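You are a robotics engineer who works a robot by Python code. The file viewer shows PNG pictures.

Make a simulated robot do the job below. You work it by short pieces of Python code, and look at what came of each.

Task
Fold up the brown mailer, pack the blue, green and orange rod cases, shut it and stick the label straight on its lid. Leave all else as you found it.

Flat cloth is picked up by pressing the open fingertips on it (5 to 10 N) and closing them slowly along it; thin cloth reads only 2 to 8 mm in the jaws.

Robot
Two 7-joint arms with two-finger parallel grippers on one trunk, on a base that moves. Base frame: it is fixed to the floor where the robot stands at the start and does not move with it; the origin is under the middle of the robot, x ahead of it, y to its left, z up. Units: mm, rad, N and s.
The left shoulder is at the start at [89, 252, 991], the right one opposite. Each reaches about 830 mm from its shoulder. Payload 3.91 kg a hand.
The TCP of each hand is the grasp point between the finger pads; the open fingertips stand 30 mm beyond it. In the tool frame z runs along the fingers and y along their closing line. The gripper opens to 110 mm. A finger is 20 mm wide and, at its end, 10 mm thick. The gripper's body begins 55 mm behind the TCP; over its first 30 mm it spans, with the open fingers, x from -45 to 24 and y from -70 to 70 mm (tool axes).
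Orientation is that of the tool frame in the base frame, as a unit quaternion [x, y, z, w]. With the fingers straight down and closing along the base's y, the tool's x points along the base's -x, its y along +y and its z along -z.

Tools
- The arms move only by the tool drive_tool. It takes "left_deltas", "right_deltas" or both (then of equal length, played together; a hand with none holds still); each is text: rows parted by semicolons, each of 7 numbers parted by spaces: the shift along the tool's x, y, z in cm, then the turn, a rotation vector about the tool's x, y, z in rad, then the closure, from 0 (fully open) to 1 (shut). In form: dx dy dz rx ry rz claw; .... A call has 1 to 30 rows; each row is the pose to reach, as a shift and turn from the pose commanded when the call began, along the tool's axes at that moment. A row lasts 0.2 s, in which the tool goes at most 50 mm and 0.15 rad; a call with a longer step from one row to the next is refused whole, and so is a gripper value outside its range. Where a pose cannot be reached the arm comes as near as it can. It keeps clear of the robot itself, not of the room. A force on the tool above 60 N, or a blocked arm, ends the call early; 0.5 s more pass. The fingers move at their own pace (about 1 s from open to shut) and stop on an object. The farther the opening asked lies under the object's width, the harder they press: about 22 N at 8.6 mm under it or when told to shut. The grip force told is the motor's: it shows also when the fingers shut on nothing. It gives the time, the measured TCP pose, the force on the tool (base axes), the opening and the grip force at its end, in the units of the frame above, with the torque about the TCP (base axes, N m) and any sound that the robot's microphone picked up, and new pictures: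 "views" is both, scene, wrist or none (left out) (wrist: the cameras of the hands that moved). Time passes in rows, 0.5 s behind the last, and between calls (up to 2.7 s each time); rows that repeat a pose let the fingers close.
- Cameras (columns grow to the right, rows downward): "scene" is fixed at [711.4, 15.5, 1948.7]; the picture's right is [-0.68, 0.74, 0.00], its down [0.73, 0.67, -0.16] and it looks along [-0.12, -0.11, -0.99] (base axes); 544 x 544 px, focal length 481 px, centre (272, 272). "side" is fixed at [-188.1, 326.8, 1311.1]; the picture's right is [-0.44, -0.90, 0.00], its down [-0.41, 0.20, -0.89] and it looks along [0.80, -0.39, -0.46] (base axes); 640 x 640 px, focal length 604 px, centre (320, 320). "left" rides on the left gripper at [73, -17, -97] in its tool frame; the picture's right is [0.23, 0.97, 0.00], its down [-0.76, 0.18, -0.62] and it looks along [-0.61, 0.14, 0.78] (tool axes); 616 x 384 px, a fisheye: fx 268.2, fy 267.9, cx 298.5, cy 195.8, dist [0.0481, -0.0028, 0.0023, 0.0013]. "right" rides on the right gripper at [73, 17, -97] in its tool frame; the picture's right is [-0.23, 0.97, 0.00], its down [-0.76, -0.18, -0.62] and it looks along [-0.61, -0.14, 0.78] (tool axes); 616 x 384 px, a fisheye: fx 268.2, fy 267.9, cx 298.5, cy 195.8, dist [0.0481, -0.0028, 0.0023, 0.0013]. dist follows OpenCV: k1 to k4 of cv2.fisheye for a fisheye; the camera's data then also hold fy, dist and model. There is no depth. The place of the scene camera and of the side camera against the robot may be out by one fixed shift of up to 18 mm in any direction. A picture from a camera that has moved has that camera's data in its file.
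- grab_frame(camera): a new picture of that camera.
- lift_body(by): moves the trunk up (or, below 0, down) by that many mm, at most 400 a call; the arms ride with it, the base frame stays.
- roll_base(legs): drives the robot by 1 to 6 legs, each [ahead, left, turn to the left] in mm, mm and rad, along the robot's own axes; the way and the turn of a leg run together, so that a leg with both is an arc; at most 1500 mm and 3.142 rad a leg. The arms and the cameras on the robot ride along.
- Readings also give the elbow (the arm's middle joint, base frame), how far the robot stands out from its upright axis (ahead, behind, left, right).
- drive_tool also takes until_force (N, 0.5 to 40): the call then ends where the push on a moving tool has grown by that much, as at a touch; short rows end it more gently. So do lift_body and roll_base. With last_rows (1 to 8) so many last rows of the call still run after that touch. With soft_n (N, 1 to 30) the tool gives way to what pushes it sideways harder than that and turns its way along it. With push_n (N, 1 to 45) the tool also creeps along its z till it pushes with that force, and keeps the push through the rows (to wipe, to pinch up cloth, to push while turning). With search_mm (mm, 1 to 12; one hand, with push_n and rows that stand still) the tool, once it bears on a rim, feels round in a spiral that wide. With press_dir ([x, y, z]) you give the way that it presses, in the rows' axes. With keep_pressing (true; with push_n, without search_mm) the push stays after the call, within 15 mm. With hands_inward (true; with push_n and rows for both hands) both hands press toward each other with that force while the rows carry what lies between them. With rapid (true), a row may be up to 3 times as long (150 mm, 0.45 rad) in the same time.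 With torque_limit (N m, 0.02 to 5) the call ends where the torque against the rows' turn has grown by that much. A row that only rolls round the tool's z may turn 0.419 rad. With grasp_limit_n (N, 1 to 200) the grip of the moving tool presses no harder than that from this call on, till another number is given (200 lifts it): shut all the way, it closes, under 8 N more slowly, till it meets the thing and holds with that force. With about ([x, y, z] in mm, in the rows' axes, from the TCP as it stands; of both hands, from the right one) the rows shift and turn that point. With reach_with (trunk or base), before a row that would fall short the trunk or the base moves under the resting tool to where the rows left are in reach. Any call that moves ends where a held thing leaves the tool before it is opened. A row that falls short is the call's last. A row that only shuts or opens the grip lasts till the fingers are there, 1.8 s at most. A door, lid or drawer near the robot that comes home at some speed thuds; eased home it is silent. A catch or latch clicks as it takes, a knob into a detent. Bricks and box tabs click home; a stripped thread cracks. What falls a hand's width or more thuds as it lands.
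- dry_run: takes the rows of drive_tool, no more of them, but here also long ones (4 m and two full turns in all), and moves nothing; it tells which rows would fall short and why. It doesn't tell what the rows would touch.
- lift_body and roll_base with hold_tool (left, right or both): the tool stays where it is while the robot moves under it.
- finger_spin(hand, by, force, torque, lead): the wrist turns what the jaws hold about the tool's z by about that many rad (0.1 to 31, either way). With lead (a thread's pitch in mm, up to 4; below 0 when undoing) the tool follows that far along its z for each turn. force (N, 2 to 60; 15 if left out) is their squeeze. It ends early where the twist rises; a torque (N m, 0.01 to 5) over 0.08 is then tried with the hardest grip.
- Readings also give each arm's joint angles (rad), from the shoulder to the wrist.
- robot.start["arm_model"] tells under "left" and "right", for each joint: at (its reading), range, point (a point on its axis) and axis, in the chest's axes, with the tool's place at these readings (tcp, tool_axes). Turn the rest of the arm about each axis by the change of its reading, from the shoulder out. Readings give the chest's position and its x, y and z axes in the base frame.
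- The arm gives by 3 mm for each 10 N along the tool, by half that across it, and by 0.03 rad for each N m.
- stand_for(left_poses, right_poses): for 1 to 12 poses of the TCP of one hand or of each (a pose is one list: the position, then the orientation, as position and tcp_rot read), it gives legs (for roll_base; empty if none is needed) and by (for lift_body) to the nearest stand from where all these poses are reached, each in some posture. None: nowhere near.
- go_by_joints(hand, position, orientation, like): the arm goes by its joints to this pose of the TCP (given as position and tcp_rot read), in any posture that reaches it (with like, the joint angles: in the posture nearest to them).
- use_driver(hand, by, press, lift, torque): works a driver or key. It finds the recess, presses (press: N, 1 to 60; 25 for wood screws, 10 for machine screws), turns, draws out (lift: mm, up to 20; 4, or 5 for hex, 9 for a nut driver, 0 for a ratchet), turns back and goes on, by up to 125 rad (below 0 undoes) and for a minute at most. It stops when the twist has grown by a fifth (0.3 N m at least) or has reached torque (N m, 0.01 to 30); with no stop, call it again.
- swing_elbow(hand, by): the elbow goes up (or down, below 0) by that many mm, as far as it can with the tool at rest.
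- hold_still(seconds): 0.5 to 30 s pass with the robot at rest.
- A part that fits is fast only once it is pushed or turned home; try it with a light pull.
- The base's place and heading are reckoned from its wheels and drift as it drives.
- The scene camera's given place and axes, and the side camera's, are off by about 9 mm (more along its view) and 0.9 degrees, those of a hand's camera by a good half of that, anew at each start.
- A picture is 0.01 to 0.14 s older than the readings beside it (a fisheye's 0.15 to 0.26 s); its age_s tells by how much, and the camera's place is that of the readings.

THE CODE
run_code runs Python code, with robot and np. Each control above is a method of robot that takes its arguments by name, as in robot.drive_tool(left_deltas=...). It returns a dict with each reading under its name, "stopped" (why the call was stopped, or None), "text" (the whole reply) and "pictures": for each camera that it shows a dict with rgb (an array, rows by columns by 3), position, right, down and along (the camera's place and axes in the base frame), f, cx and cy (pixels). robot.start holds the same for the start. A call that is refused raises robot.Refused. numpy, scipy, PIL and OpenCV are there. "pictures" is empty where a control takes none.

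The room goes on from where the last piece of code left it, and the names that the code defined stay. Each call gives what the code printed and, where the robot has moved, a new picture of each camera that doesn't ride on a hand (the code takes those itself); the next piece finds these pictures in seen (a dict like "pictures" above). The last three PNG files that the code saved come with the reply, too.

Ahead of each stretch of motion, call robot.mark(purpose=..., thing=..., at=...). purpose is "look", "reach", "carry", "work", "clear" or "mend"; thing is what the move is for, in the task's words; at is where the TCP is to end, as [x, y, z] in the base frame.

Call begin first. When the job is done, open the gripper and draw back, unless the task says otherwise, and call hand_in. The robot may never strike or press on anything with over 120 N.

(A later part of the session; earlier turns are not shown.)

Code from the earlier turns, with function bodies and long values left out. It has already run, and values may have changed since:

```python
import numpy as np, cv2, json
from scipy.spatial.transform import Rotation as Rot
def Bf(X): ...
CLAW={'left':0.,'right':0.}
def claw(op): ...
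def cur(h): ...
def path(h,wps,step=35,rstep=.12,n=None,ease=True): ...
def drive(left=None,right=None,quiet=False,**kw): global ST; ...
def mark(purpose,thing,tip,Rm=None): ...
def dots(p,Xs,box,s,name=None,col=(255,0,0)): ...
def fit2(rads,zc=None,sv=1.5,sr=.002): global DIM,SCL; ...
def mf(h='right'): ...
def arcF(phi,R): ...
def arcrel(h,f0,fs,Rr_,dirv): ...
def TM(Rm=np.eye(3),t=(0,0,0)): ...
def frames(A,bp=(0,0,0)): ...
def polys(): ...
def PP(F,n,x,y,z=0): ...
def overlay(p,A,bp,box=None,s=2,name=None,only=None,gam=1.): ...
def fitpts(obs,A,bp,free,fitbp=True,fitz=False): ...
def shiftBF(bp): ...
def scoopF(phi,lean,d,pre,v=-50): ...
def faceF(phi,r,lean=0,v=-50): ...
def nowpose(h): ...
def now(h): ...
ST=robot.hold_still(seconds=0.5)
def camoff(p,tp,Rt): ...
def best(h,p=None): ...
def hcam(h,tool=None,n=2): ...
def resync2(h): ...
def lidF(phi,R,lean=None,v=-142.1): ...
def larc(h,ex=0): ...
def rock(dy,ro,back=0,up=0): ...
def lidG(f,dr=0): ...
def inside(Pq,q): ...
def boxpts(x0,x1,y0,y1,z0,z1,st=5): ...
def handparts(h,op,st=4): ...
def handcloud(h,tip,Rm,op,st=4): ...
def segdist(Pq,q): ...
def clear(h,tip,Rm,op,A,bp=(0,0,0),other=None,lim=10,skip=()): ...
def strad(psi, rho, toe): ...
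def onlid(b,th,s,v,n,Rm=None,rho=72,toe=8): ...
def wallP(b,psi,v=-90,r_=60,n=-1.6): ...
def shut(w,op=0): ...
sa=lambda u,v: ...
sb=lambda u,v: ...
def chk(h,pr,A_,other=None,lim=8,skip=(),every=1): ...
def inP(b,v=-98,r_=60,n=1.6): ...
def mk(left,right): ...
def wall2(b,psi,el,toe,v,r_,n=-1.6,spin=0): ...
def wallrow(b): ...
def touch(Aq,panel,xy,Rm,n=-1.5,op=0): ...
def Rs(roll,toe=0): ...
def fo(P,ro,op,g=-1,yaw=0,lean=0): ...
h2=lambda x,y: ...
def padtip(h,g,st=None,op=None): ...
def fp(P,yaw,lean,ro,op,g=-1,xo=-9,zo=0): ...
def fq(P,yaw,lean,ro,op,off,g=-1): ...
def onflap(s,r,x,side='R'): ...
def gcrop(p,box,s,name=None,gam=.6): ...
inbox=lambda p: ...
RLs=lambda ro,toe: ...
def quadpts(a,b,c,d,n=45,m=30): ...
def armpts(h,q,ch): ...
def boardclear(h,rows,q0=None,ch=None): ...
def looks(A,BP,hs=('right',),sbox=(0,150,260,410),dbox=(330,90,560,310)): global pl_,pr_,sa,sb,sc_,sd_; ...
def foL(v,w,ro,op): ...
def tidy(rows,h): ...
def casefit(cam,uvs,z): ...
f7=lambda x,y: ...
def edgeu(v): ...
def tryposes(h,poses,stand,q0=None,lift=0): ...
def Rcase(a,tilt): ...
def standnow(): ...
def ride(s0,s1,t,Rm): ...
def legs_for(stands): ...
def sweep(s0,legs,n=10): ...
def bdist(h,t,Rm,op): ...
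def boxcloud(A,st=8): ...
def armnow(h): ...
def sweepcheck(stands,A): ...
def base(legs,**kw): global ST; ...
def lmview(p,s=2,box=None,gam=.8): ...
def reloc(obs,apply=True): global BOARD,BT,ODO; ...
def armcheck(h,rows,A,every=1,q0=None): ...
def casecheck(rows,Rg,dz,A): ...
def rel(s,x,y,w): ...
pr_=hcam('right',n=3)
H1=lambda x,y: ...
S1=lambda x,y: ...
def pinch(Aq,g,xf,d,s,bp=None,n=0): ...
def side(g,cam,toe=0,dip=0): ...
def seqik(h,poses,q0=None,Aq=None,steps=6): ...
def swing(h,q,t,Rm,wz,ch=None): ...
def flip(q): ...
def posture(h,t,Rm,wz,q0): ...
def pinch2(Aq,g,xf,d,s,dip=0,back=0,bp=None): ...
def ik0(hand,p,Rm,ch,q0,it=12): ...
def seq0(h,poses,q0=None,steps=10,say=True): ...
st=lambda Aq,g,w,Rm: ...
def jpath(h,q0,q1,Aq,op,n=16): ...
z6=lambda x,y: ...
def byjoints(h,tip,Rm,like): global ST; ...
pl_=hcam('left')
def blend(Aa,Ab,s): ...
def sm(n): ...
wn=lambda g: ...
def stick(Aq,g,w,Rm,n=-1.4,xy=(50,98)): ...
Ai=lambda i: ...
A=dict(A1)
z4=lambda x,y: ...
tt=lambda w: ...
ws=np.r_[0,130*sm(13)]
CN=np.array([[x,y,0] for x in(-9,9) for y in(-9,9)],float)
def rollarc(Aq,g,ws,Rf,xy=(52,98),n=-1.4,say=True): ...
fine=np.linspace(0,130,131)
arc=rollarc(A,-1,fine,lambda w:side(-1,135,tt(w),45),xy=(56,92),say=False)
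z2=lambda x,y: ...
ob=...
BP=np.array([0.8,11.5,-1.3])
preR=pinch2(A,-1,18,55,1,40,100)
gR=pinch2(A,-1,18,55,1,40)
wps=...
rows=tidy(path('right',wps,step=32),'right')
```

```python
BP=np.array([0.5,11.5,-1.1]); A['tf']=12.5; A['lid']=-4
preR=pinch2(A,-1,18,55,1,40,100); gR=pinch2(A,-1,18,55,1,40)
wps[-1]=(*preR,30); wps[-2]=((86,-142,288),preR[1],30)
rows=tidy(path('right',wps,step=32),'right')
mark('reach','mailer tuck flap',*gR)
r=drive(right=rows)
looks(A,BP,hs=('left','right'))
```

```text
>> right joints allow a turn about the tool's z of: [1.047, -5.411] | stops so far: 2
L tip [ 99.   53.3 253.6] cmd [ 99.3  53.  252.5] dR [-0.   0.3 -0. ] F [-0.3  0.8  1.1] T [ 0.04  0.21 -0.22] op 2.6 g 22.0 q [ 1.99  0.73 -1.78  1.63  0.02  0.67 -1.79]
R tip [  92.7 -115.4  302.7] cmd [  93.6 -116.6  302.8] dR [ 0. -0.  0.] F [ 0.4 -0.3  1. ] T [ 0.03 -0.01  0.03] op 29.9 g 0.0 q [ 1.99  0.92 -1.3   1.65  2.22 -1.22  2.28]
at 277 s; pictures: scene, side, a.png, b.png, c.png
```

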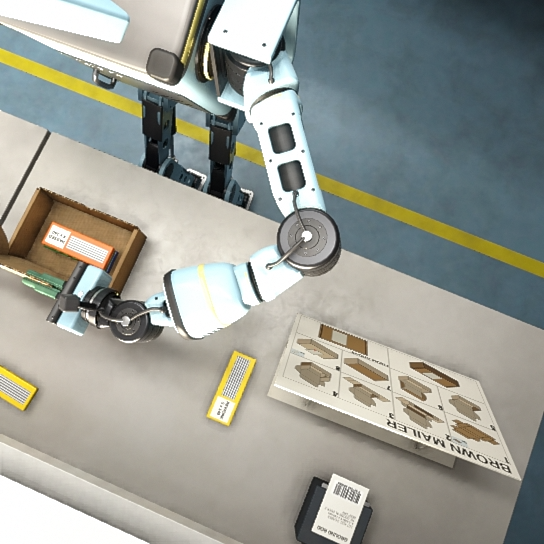

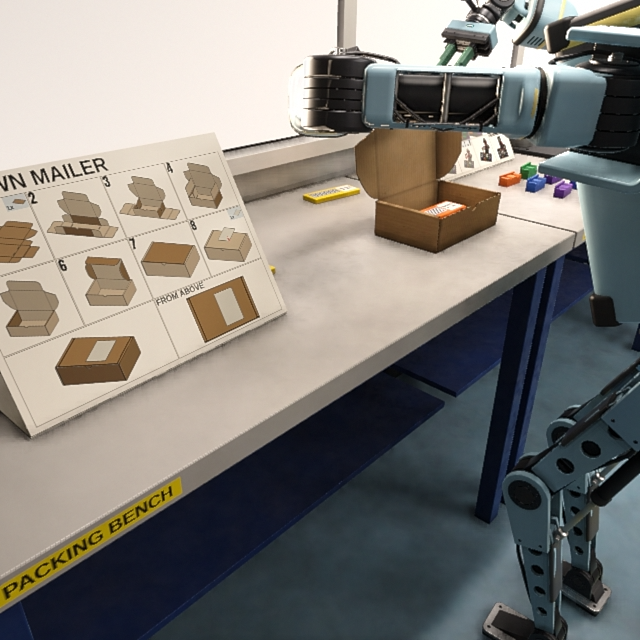

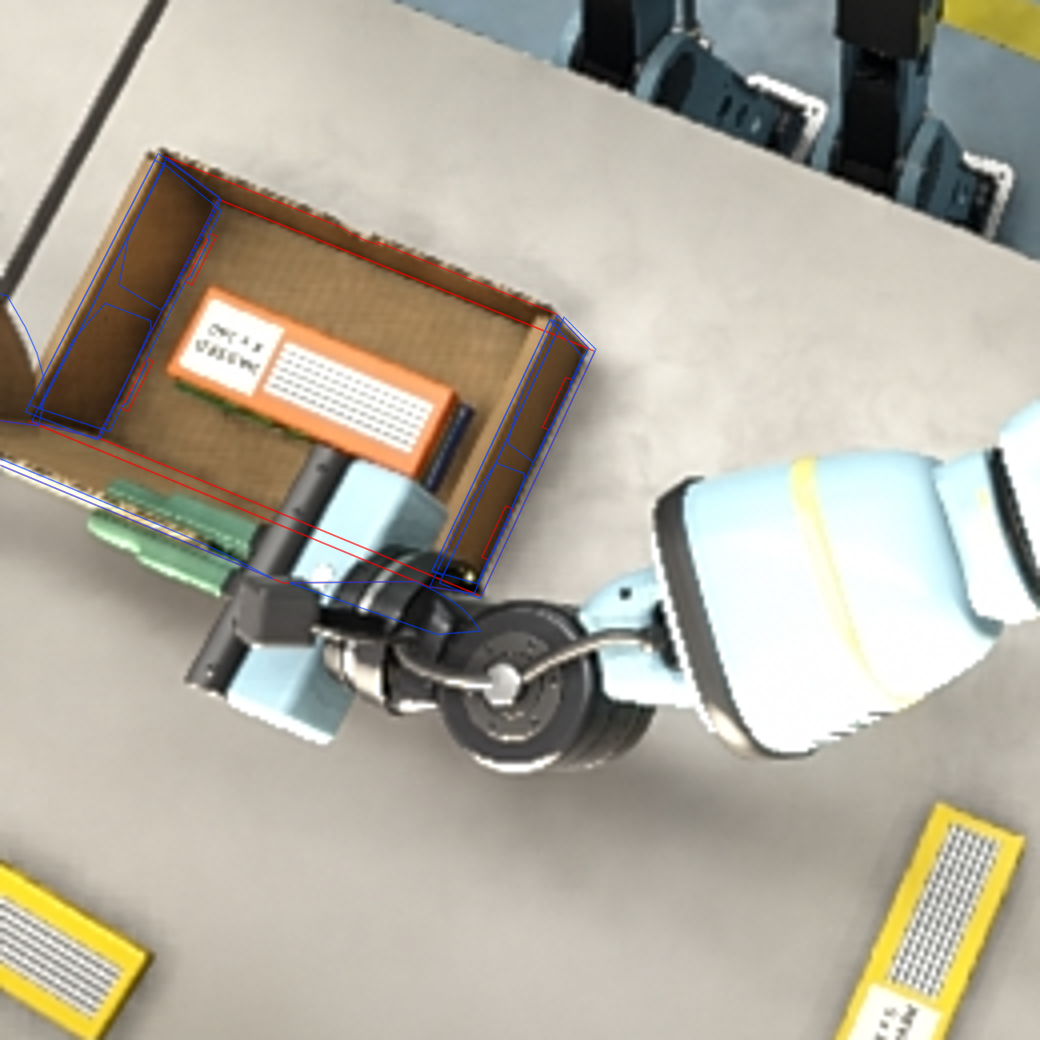

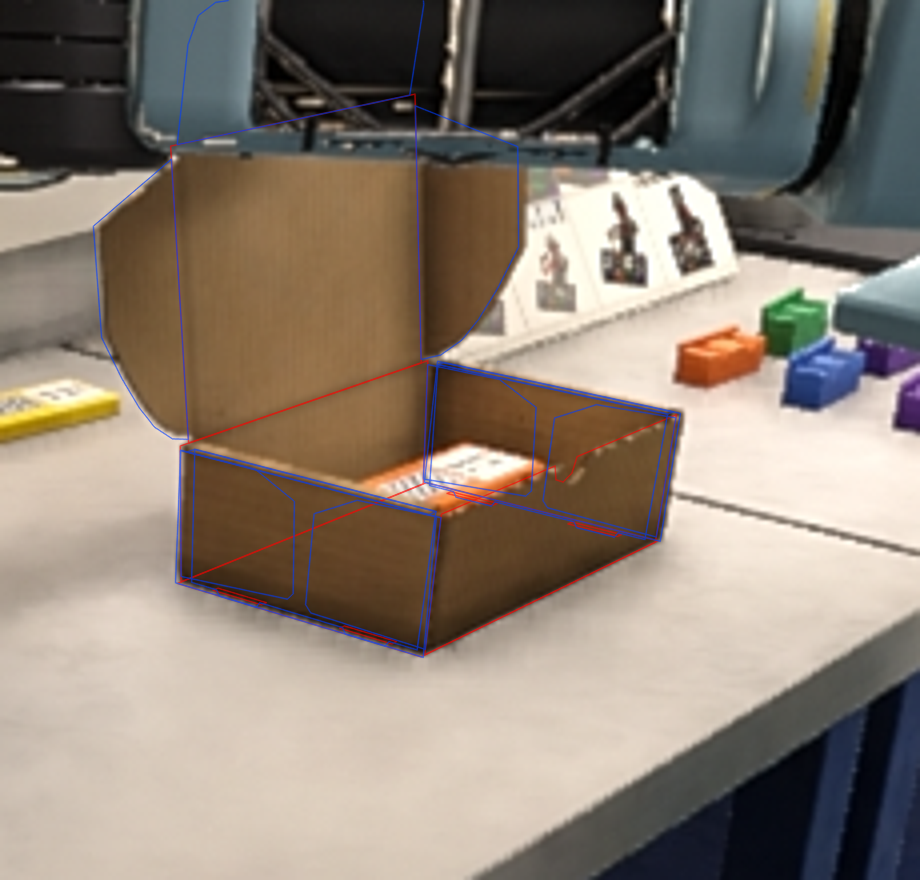

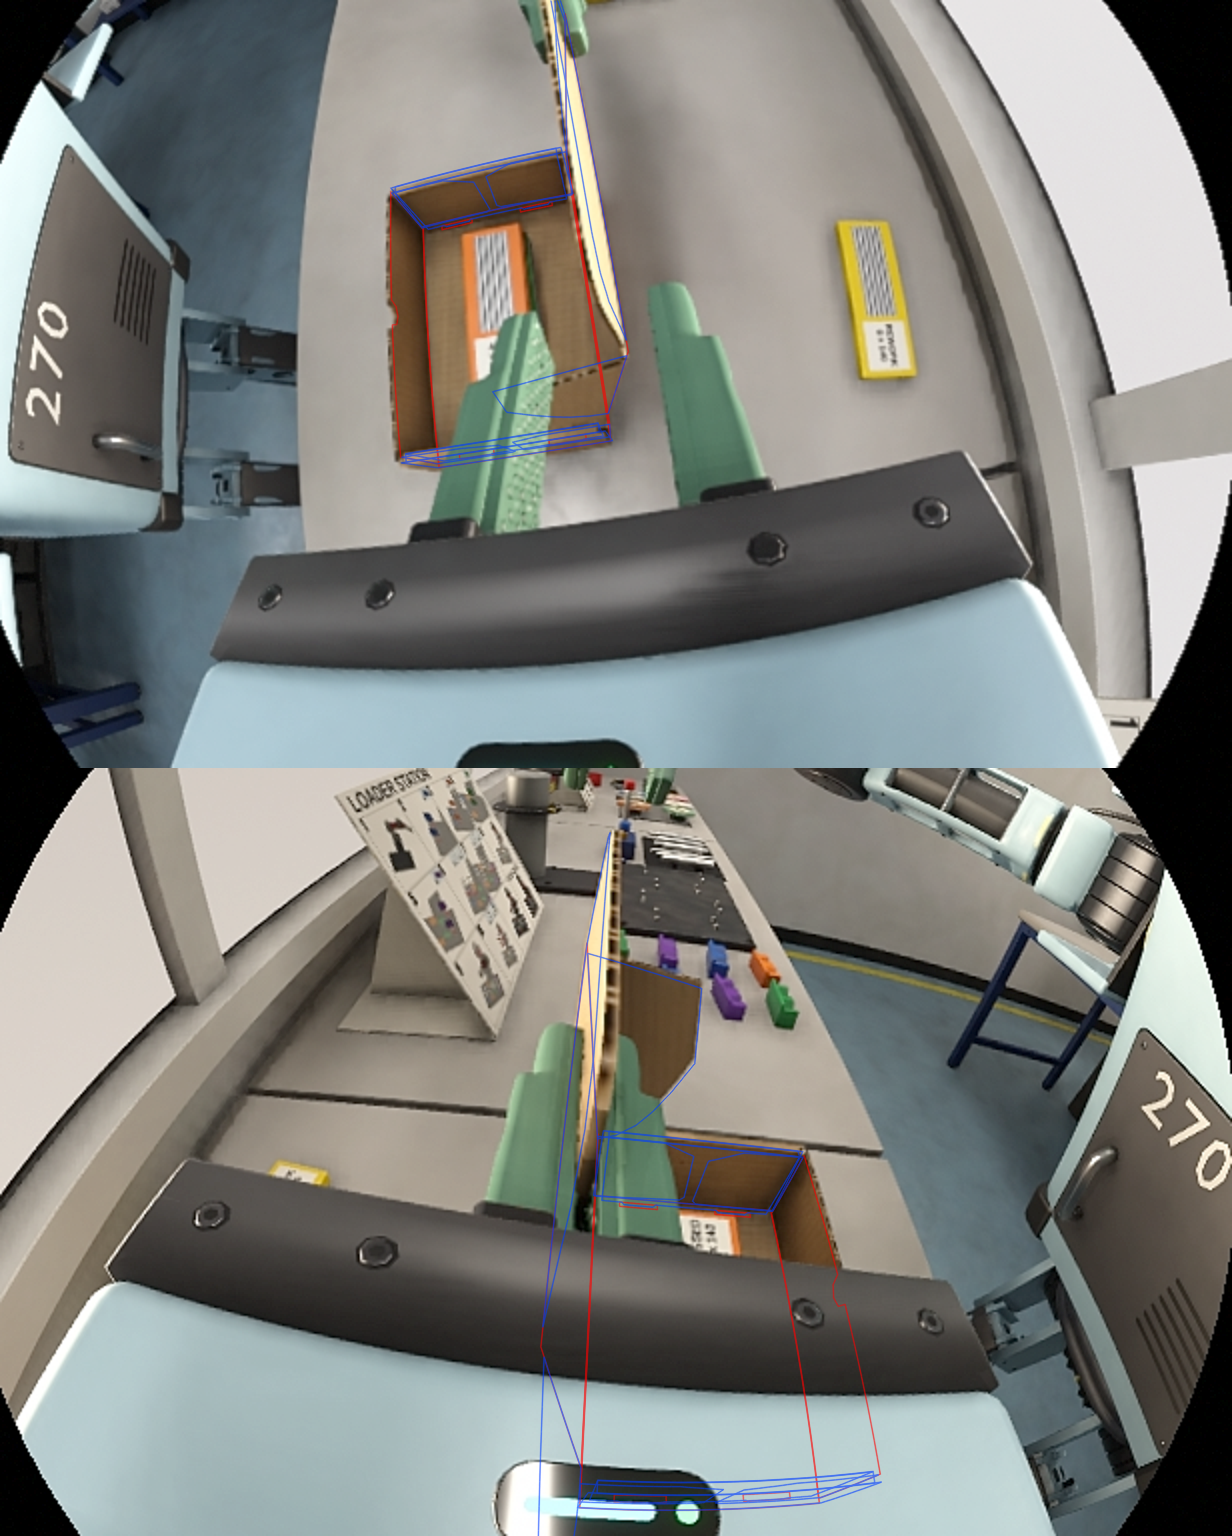

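```python
overlay(pr_,A,BP,(240,140,340,240),9,'a.png',gam=.7); gcrop(pr_,(240,140,340,240),9,'b.png',gam=.7)
overlay(pl_,A,BP,(280,80,420,230),6,'c.png',gam=.7)
```

```text
at 277 s; pictures: a.png, b.png, c.png
```

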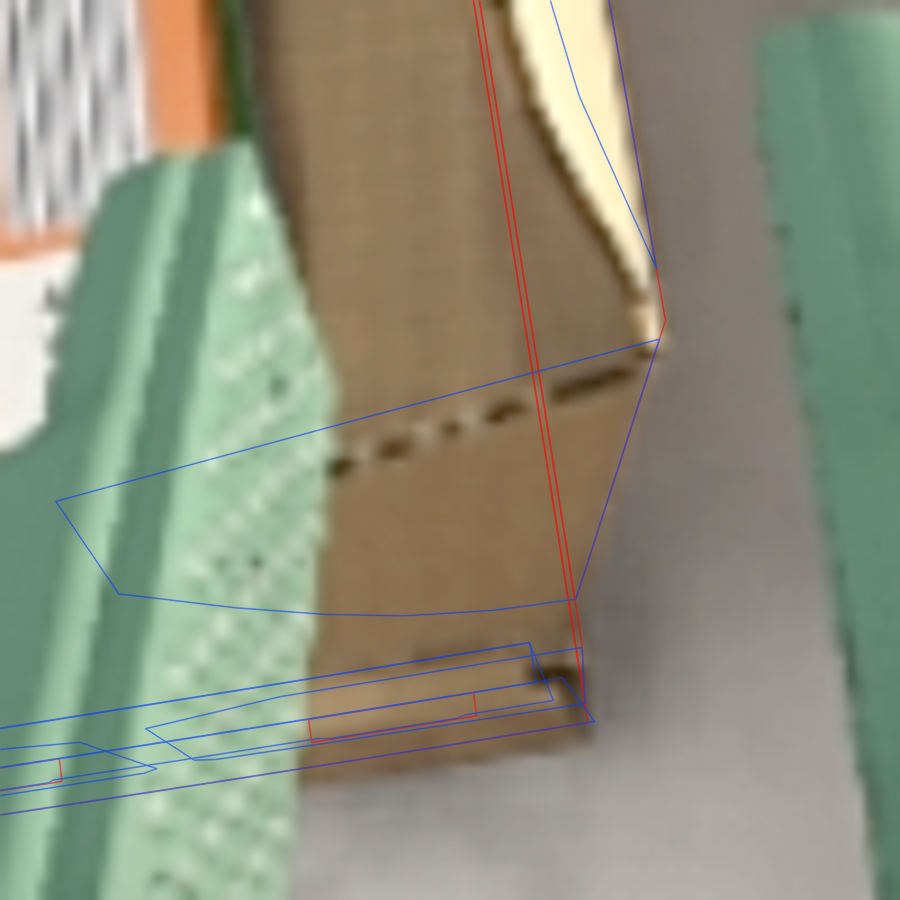

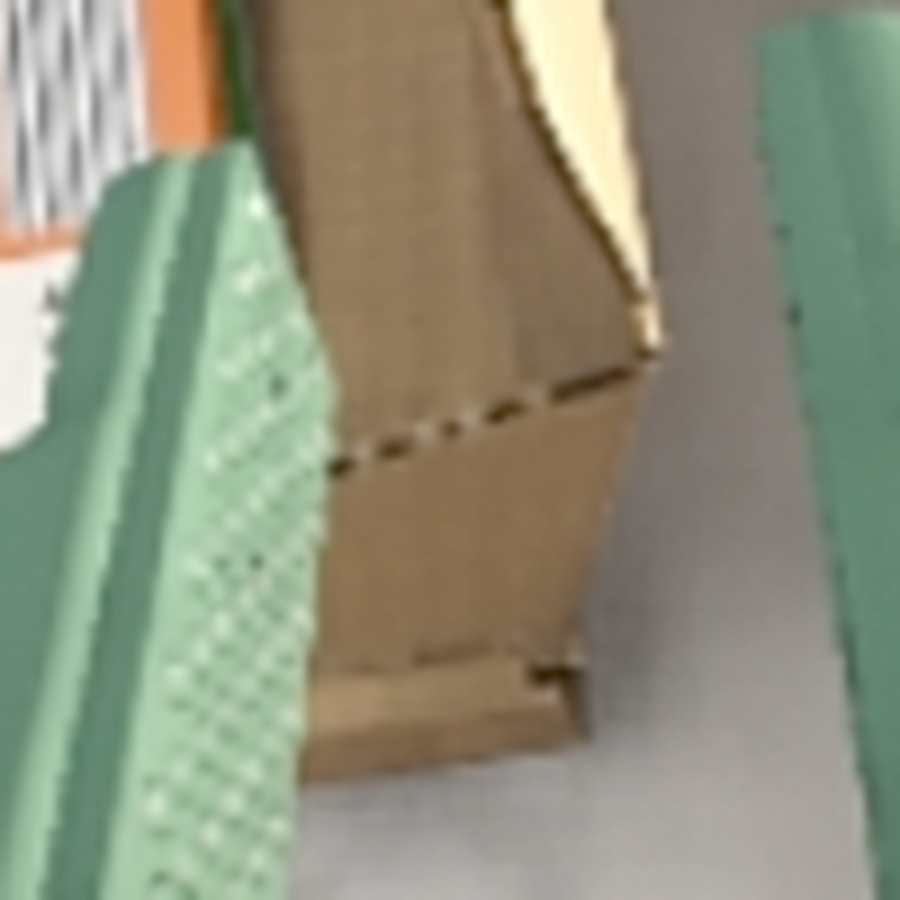

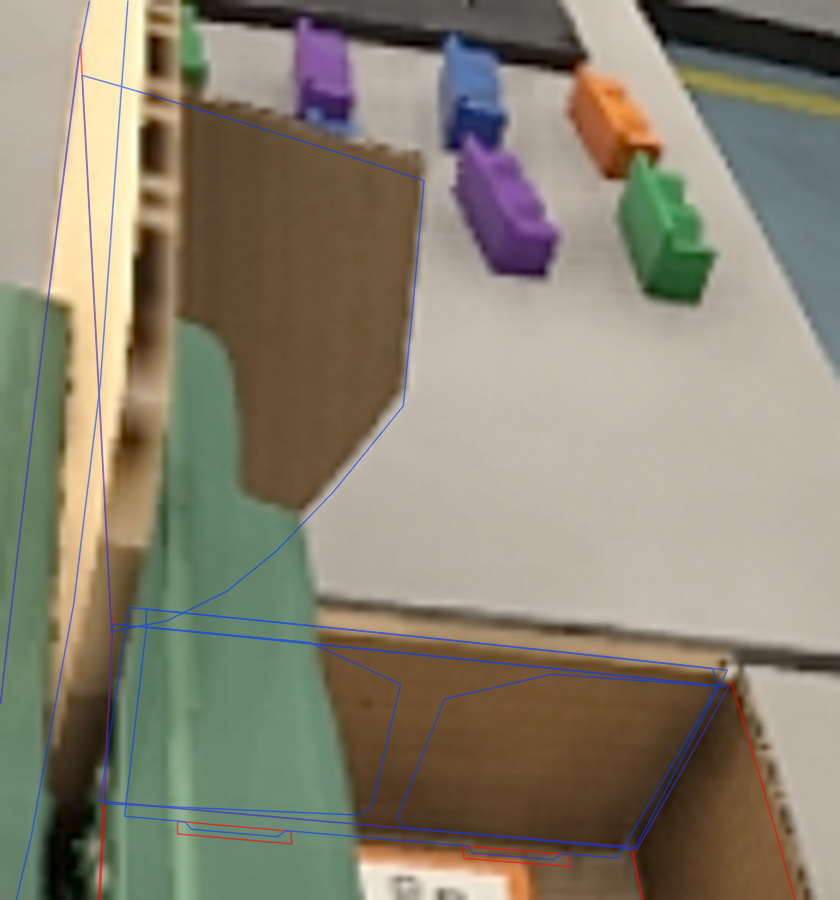

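```python
BP=np.array([0.3,9.7,-1.2]); A['tf']=15; A['lid']=-4; A['wR']=85
gR=pinch2(A,-1,18,55,1,40)
rows=path('right',[(*gR,30)],n=4); rows+=[shut(rows[-1],0)]
chk('right',rows[:-1],A,lim=8,other=handcloud('left',*cur('left'),3))
r=drive(right=rows)
tl=lambda w:15-33*w/135
RLf=lambda w:side(1,10,tl(w),25)
fine=np.linspace(0,135,136); arcL=rollarc(A,1,fine,RLf,xy=(55,92),say=False); _=rollarc(A,1,fine[::15],RLf,xy=(55,92))
tL=cur('left'); preL=(arcL[0][0]+frames(A,BP)['wL'][:3,2]*-15,arcL[0][1])
wps=[(*pinch2(A,1,32,55,1,8,75),26),((128,178,248),side(1,70,6,14),20),(preL[0]+[8,22,32],side(1,35,13,22),0),(*preL,0)]
sv=CLAW['left']; CLAW['left']=claw(26); rowsL=[shut(tL,26)]+tidy(path('left',wps,step=34,rstep=.135),'left'); CLAW['left']=sv
print([(r_[0].round().tolist(),round(110*(1-r_[2]))) for r_ in rowsL])
chk('left',rowsL,A,lim=12); o=armcheck('left',rowsL,A)
A3={**A,'wL':89}
seq0('left',[rowsL[4],rowsL[8],rowsL[-1]]+arcL[45::45]+[arcL[80],pinch2(A3,1,42,12,-1,0,50),pinch2(A3,1,42,12,-1),pinch2({**A3,'tf':70,'lid':10},1,42,12,-1),pinch2({**A3,'tf':100,'lid':40},1,42,12,-1),pinch2({**A3,'tf':100,'lid':75},1,42,12,-1)]);
```

```text
>> right joints allow a turn about the tool's z of: [0.698, -5.411] | stops so far: 2
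L tip [ 98.7  53.1 253.6] cmd [ 99.3  53.  252.5] dR [-0.   0.2 -0.3] F [-1.8  0.7  2.2] T [ 0.03  0.15 -0.17] op 2.6 g 22.6 q [ 1.99  0.73 -1.78  1.63  0.02  0.67 -1.79]
R tip [ 98.1 -40.3 238.6] cmd [ 99.1 -42.1 238.6] dR [-0.1  0.2  0.1] F [ 0.6 -0.2 -0.3] T [ 0.02  0.04 -0.09] op 2.7 g 21.7 q [ 1.92  0.8  -1.39  1.73  2.07 -0.99  2.35]
[(0, 1, 55, 92), (15, 1, 55, 92), (30, 1, 55, 92), (45, 1, 55, 92), (60, 1, 55, 92), (75, 1, 55, 92), (90, 1, 55, 92), (105, 3, 38, 97), (120, 3, 38, 97), (135, 3, 38, 97)]
[([99.0, 53.0, 253.0], 26), ([99.0, 78.0, 257.0], 26), ([99.0, 101.0, 260.0], 26), ([100.0, 121.0, 262.0], 26), ([100.0, 136.0, 263.0], 26), ([105.0, 149.0, 261.0], 26), ([113.0, 161.0, 258.0], 26), ([123.0, 171.0, 254.0], 22), ([128.0, 178.0, 248.0], 22), ([130.0, 183.0, 240.0], 16), ([131.0, 188.0, 228.0], 12), ([132.0, 191.0, 214.0], 8), ([133.0, 194.0, 201.0], 4), ([133.0, 195.0, 189.0], 0), ([133.0, 194.0, 181.0], 0), ([131.0, 190.0, 174.0], 0), ([129.0, 185.0, 167.0], 0), ([127.0, 179.0, 161.0], 0), ([125.0, 173.0, 156.0], 0)]
0 [ 99.  53. 253.] {'fin+/tf': 11.7, 'fin-/tf': 11.5}
1 [ 99.  78. 257.] {'fin+/tf': 11.6, 'fin-/tf': 11.6}
2 [ 99. 101. 260.] {'fin+/tf': 11.6, 'fin-/tf': 11.6}
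box arm/hand 66 13 board arm/hand 36 56 ik 0 q [ 2.15  0.59 -2.27  1.18  0.08  1.25 -0.53] el [-92. 458. 370.]
[100 136 263] d486 e0/0.00 board fa82 h94 low229 el [-146  531  344] q [ 2.04  0.89 -1.81  1.62  0.    0.85 -1.75]
[128 178 248] d539 e0/0.00 board fa48 h62 low221 el [-128  510  363] q [ 2.12  0.8  -1.96  1.34  0.02  1.14 -1.36]
[125 173 156] d566 e0/0.00 board fa56 h85 low131 el [-92 457 371] q [ 2.15  0.59 -2.28  1.18  0.09  1.25 -0.53]
[ 71 161 163] d474 e0/0.00 board fa81 h87 low138 el [-141  516  398] q [ 2.31  0.8  -2.34  1.67  0.08  0.82 -0.47]
[ 52 125 166] d414 e0/0.00 board fa130 h140 low141 el [-153  527  403] q [ 2.35  0.85 -2.33  1.93  0.14  0.44 -0.43]
[ 61  94 164] d385 e0/0.00 board fa161 h185 low139 el [-144  521  393] q [ 2.29  0.83 -2.23  2.05  0.21  0.11 -0.41]
[ 54 134 165] d424 e0/0.00 board fa120 h127 low140 el [-153  527  403] q [ 2.35  0.85 -2.34  1.89  0.12  0.53 -0.44]
[100 150 262] d494 e0/0.00 board fa69 h73 low164 el [-130  494  420] q [ 2.38  0.71 -2.48  1.58  0.73  1.1   0.79]
[ 99 100 262] d488 e0/0.00 board fa108 h123 low164 el [-113  473  420] q [ 2.36  0.63 -2.42  1.61  0.8   1.    0.75]
[ 27 102 232] d423 e0/0.00 board fa118 h134 low164 el [-150  532  366] q [ 2.18  0.88 -2.18  1.9   0.56  0.75 -0.45]
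[-33 103 164] d388 e0/0.00 board fa120 h142 low102 el [-182  559  289] q [ 1.8   1.01 -1.94  2.03  0.31  0.62 -1.52]
[-64 104  80] d406 e0/0.00 board fa108 h139 low19 el [-201  556  227] q [ 1.45  1.   -1.78  1.97  0.17  0.64 -2.22]
at 279 s; pictures: scene, side
```

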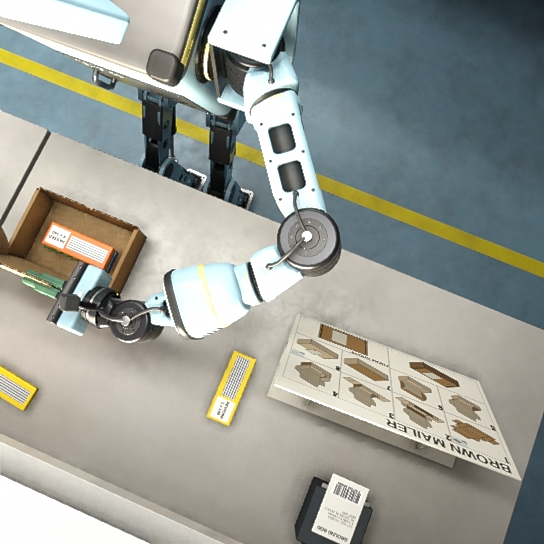

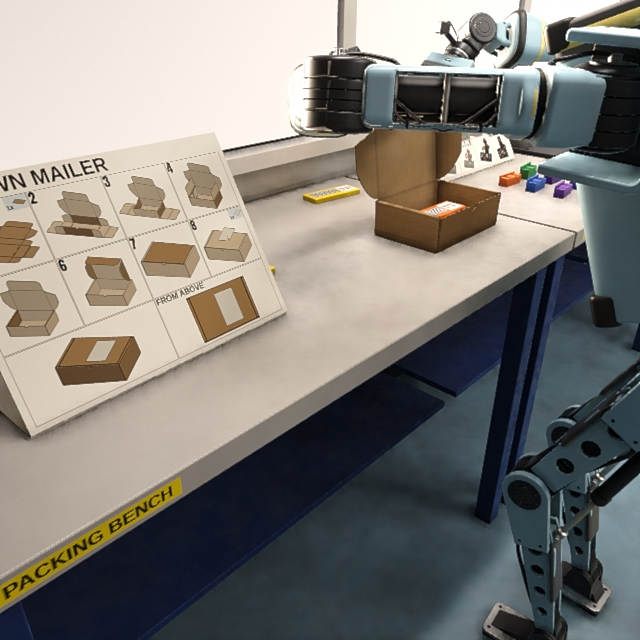

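```python
wps=[(*pinch2(A,1,32,55,1,8,70),26),((126,152,248),side(1,72,4,13),8),((131,166,200),side(1,38,10,20),0),(*preL,0)]
sv=CLAW['left']; CLAW['left']=claw(26); rowsL=[shut(tL,26)]+tidy(path('left',wps,step=34,rstep=.142),'left'); CLAW['left']=sv
print([(r_[0].round().tolist(),round(110*(1-r_[2]))) for r_ in rowsL])
chk('left',rowsL,A,lim=12); o=armcheck('left',rowsL,A); print(o[:,2])
print(max(np.linalg.norm(Rot.from_matrix(rowsL[i+1][1]@rowsL[i][1].T).as_rotvec()) for i in range(len(rowsL)-1)))
```

```text
[([99.0, 53.0, 253.0], 26), ([99.0, 79.0, 257.0], 26), ([99.0, 103.0, 260.0], 26), ([100.0, 121.0, 262.0], 26), ([101.0, 132.0, 262.0], 26), ([108.0, 140.0, 259.0], 19), ([117.0, 146.0, 255.0], 14), ([125.0, 151.0, 250.0], 10), ([127.0, 155.0, 243.0], 10), ([129.0, 158.0, 234.0], 5), ([130.0, 161.0, 223.0], 5), ([131.0, 164.0, 211.0], 0), ([131.0, 166.0, 200.0], 0), ([131.0, 168.0, 191.0], 0), ([130.0, 169.0, 182.0], 0), ([128.0, 171.0, 173.0], 0), ([127.0, 172.0, 164.0], 0), ([125.0, 173.0, 156.0], 0)]
0 [ 99.  53. 253.] {'fin+/tf': 11.7, 'fin-/tf': 11.5}
1 [ 99.  79. 257.] {'fin+/tf': 11.7, 'fin-/tf': 11.5}
2 [ 99. 103. 260.] {'fin+/tf': 11.6, 'fin-/tf': 11.6}
box arm/hand 66 13 board arm/hand 56 78 ik 0 q [ 2.16  0.59 -2.29  1.18  0.09  1.25 -0.54] el [-91. 457. 372.]
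[124 114 102  91  85  78  71  66  64  62  59  57  56  56  56  56  57  57]
0.12726341016636786
at 279 s; pictures: none, as the robot has not moved
```

```python
mark('reach','mailer lid wing (left)',*arcL[0][:2])
r=drive(left=rowsL); print(Bf(ST['left_elbow']).round())
looks(A,BP,hs=('left','right'))
```

```text
>> left joints allow a turn about the tool's z of: [2.793, -3.665] | stops so far: 2
L tip [124.8 172.8 156.3] cmd [125.  172.6 155.6] dR [-0.1  0.   0. ] F [-0.4  0.7  0. ] T [ 0.01 -0.    0.01] op 0.0 g 15.5 q [ 2.1   0.61 -2.18  1.17  0.    1.25 -0.48]
R tip [ 97.9 -40.3 238.7] cmd [ 99.1 -42.1 238.6] dR [-0.   0.4  0.1] F [-0.2  0.4  0.5] T [ 0.04  0.19 -0.09] op 2.5 g 21.6 q [ 1.92  0.8  -1.4   1.73  2.07 -0.99  2.34]
[-93. 463. 362.]
at 283 s; pictures: scene, side, a.png, b.png, c.png
```

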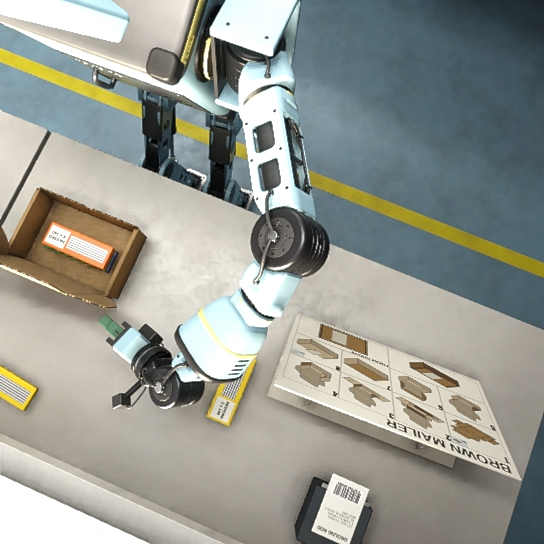

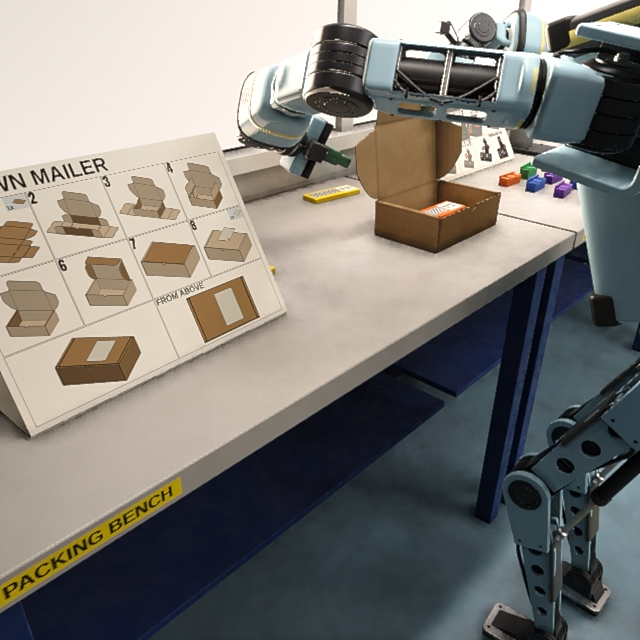

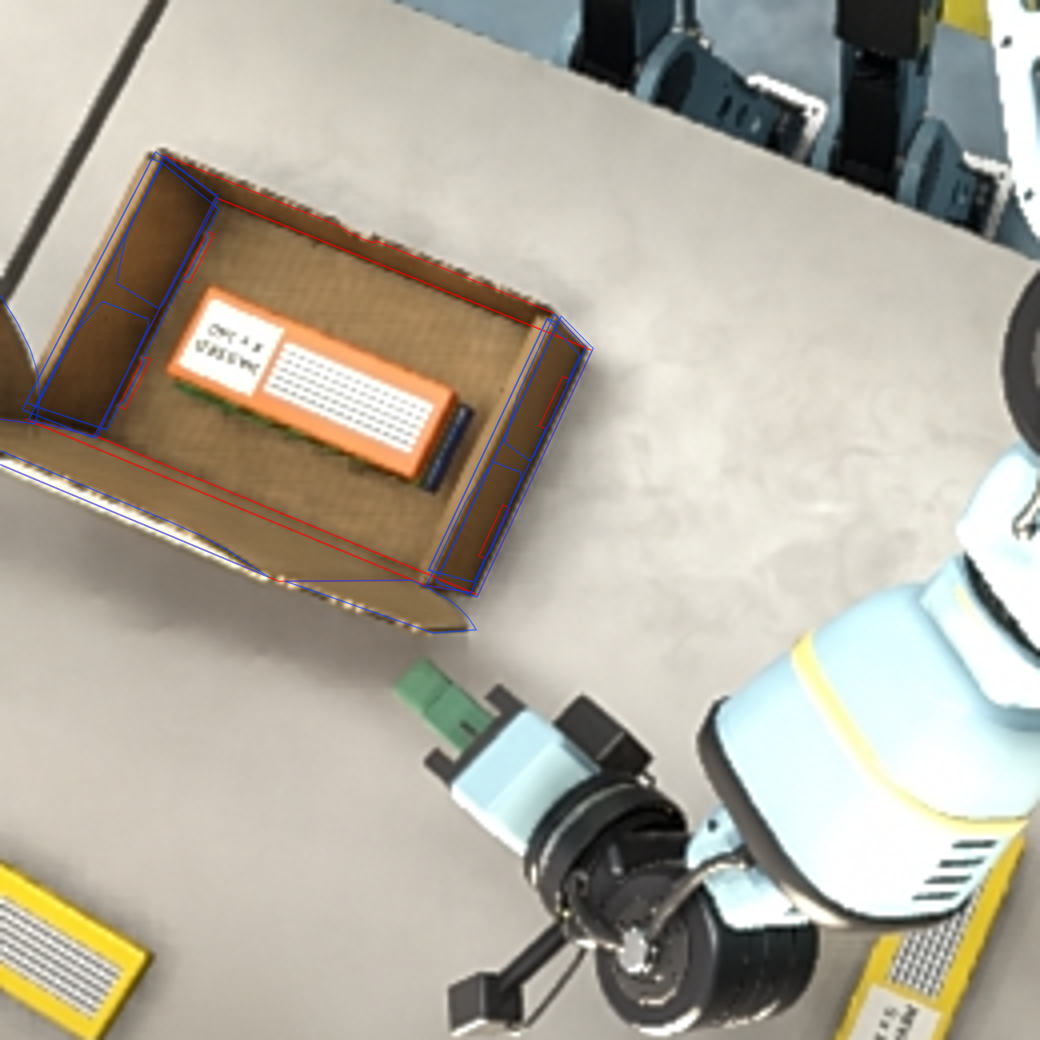

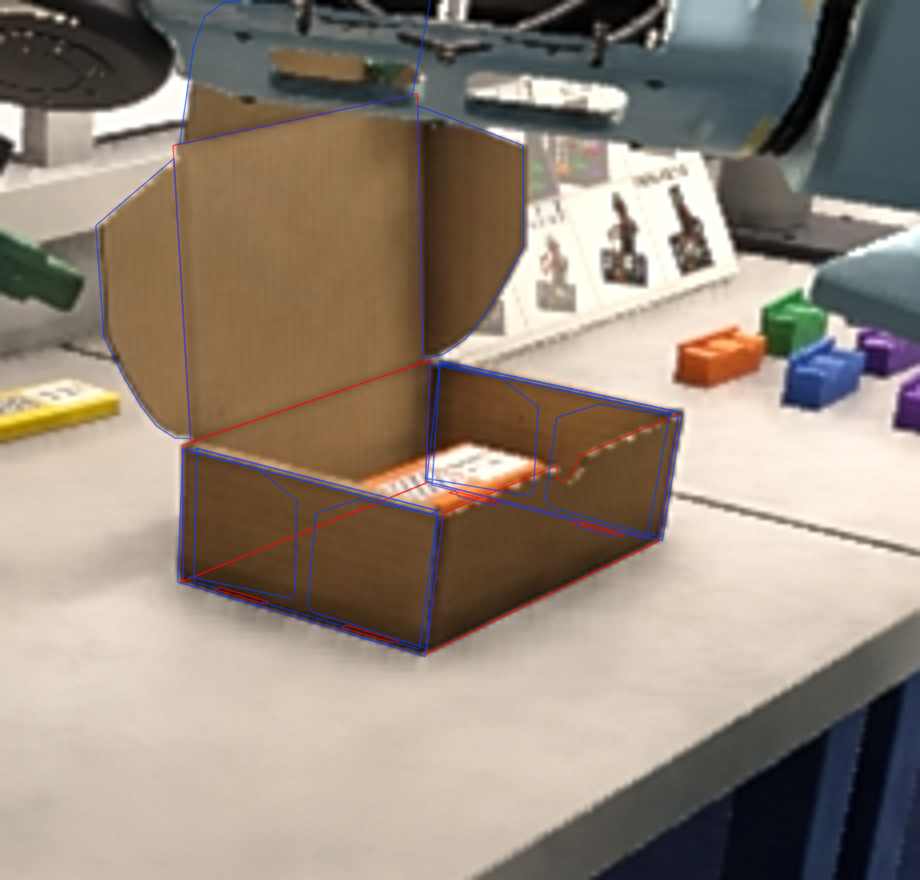

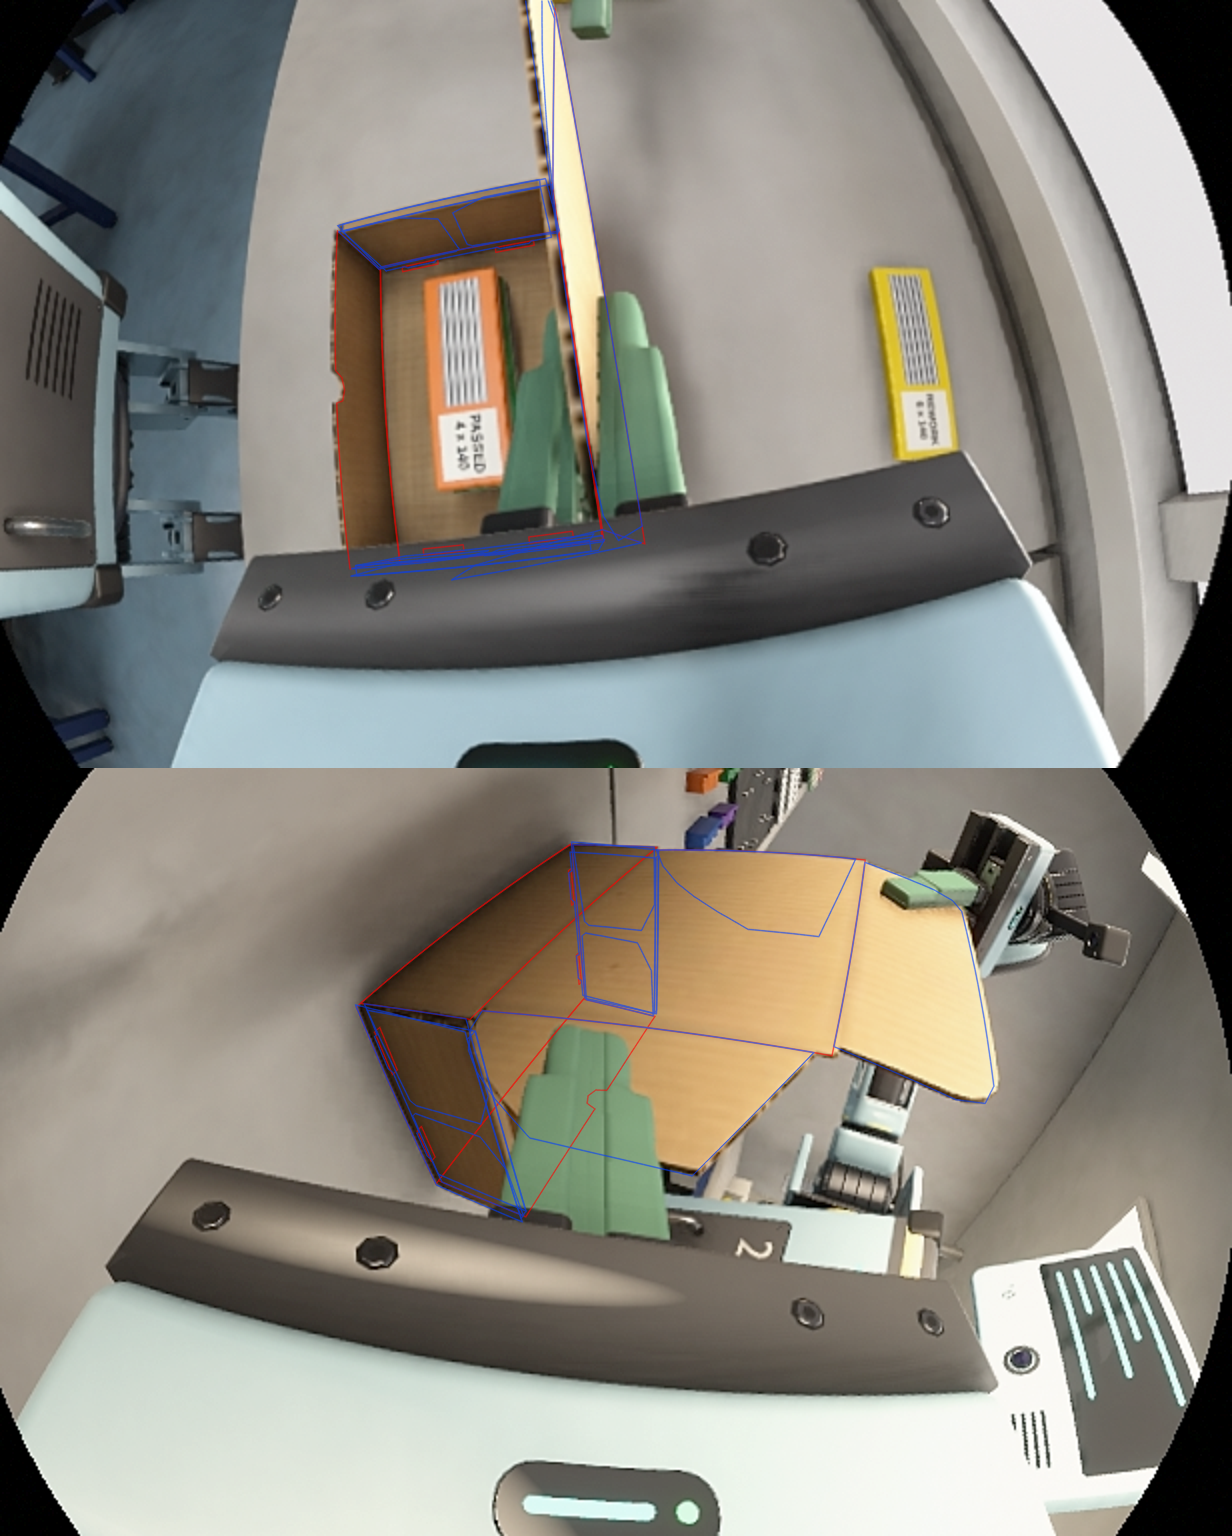

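```python
ws=np.r_[0,135*sm(13)]; rows=[arcL[int(round(w))] for w in ws]
chk('left',rows,lambda i:{**A,'wL':ws[i]},other=handcloud('right',*cur('right'),3),lim=14,skip=('wL',))
mark('work','mailer lid wing (left)',*rows[-1][:2])
r=drive(left=rows); A['wL']=135; print(Bf(ST['left_elbow']).round())
looks(A,BP,hs=('left','right'))
```

```text
>> left joints allow a turn about the tool's z of: [4.014, -4.363] | stops so far: 2
L tip [ 61.   97.2 165.1] cmd [ 61.2  94.5 164.2] dR [ 0.1 -0.   0.3] F [-0.8  3.3 -0.8] T [-0.01  0.01  0.03] op 0.0 g 16.1 q [ 2.23  0.85 -2.19  2.04 -0.08  0.11 -0.14]
R tip [ 97.7 -42.1 237.9] cmd [ 99.1 -42.1 238.6] dR [0.1 0.4 0.4] F [ 0.4 -3.2  0.2] T [-0.07  0.22  0.11] op 2.5 g 22.0 q [ 1.9   0.8  -1.39  1.72  2.08 -1.    2.33]
[-147.  526.  388.]
at 286 s; pictures: scene, side, a.png, b.png, c.png
```

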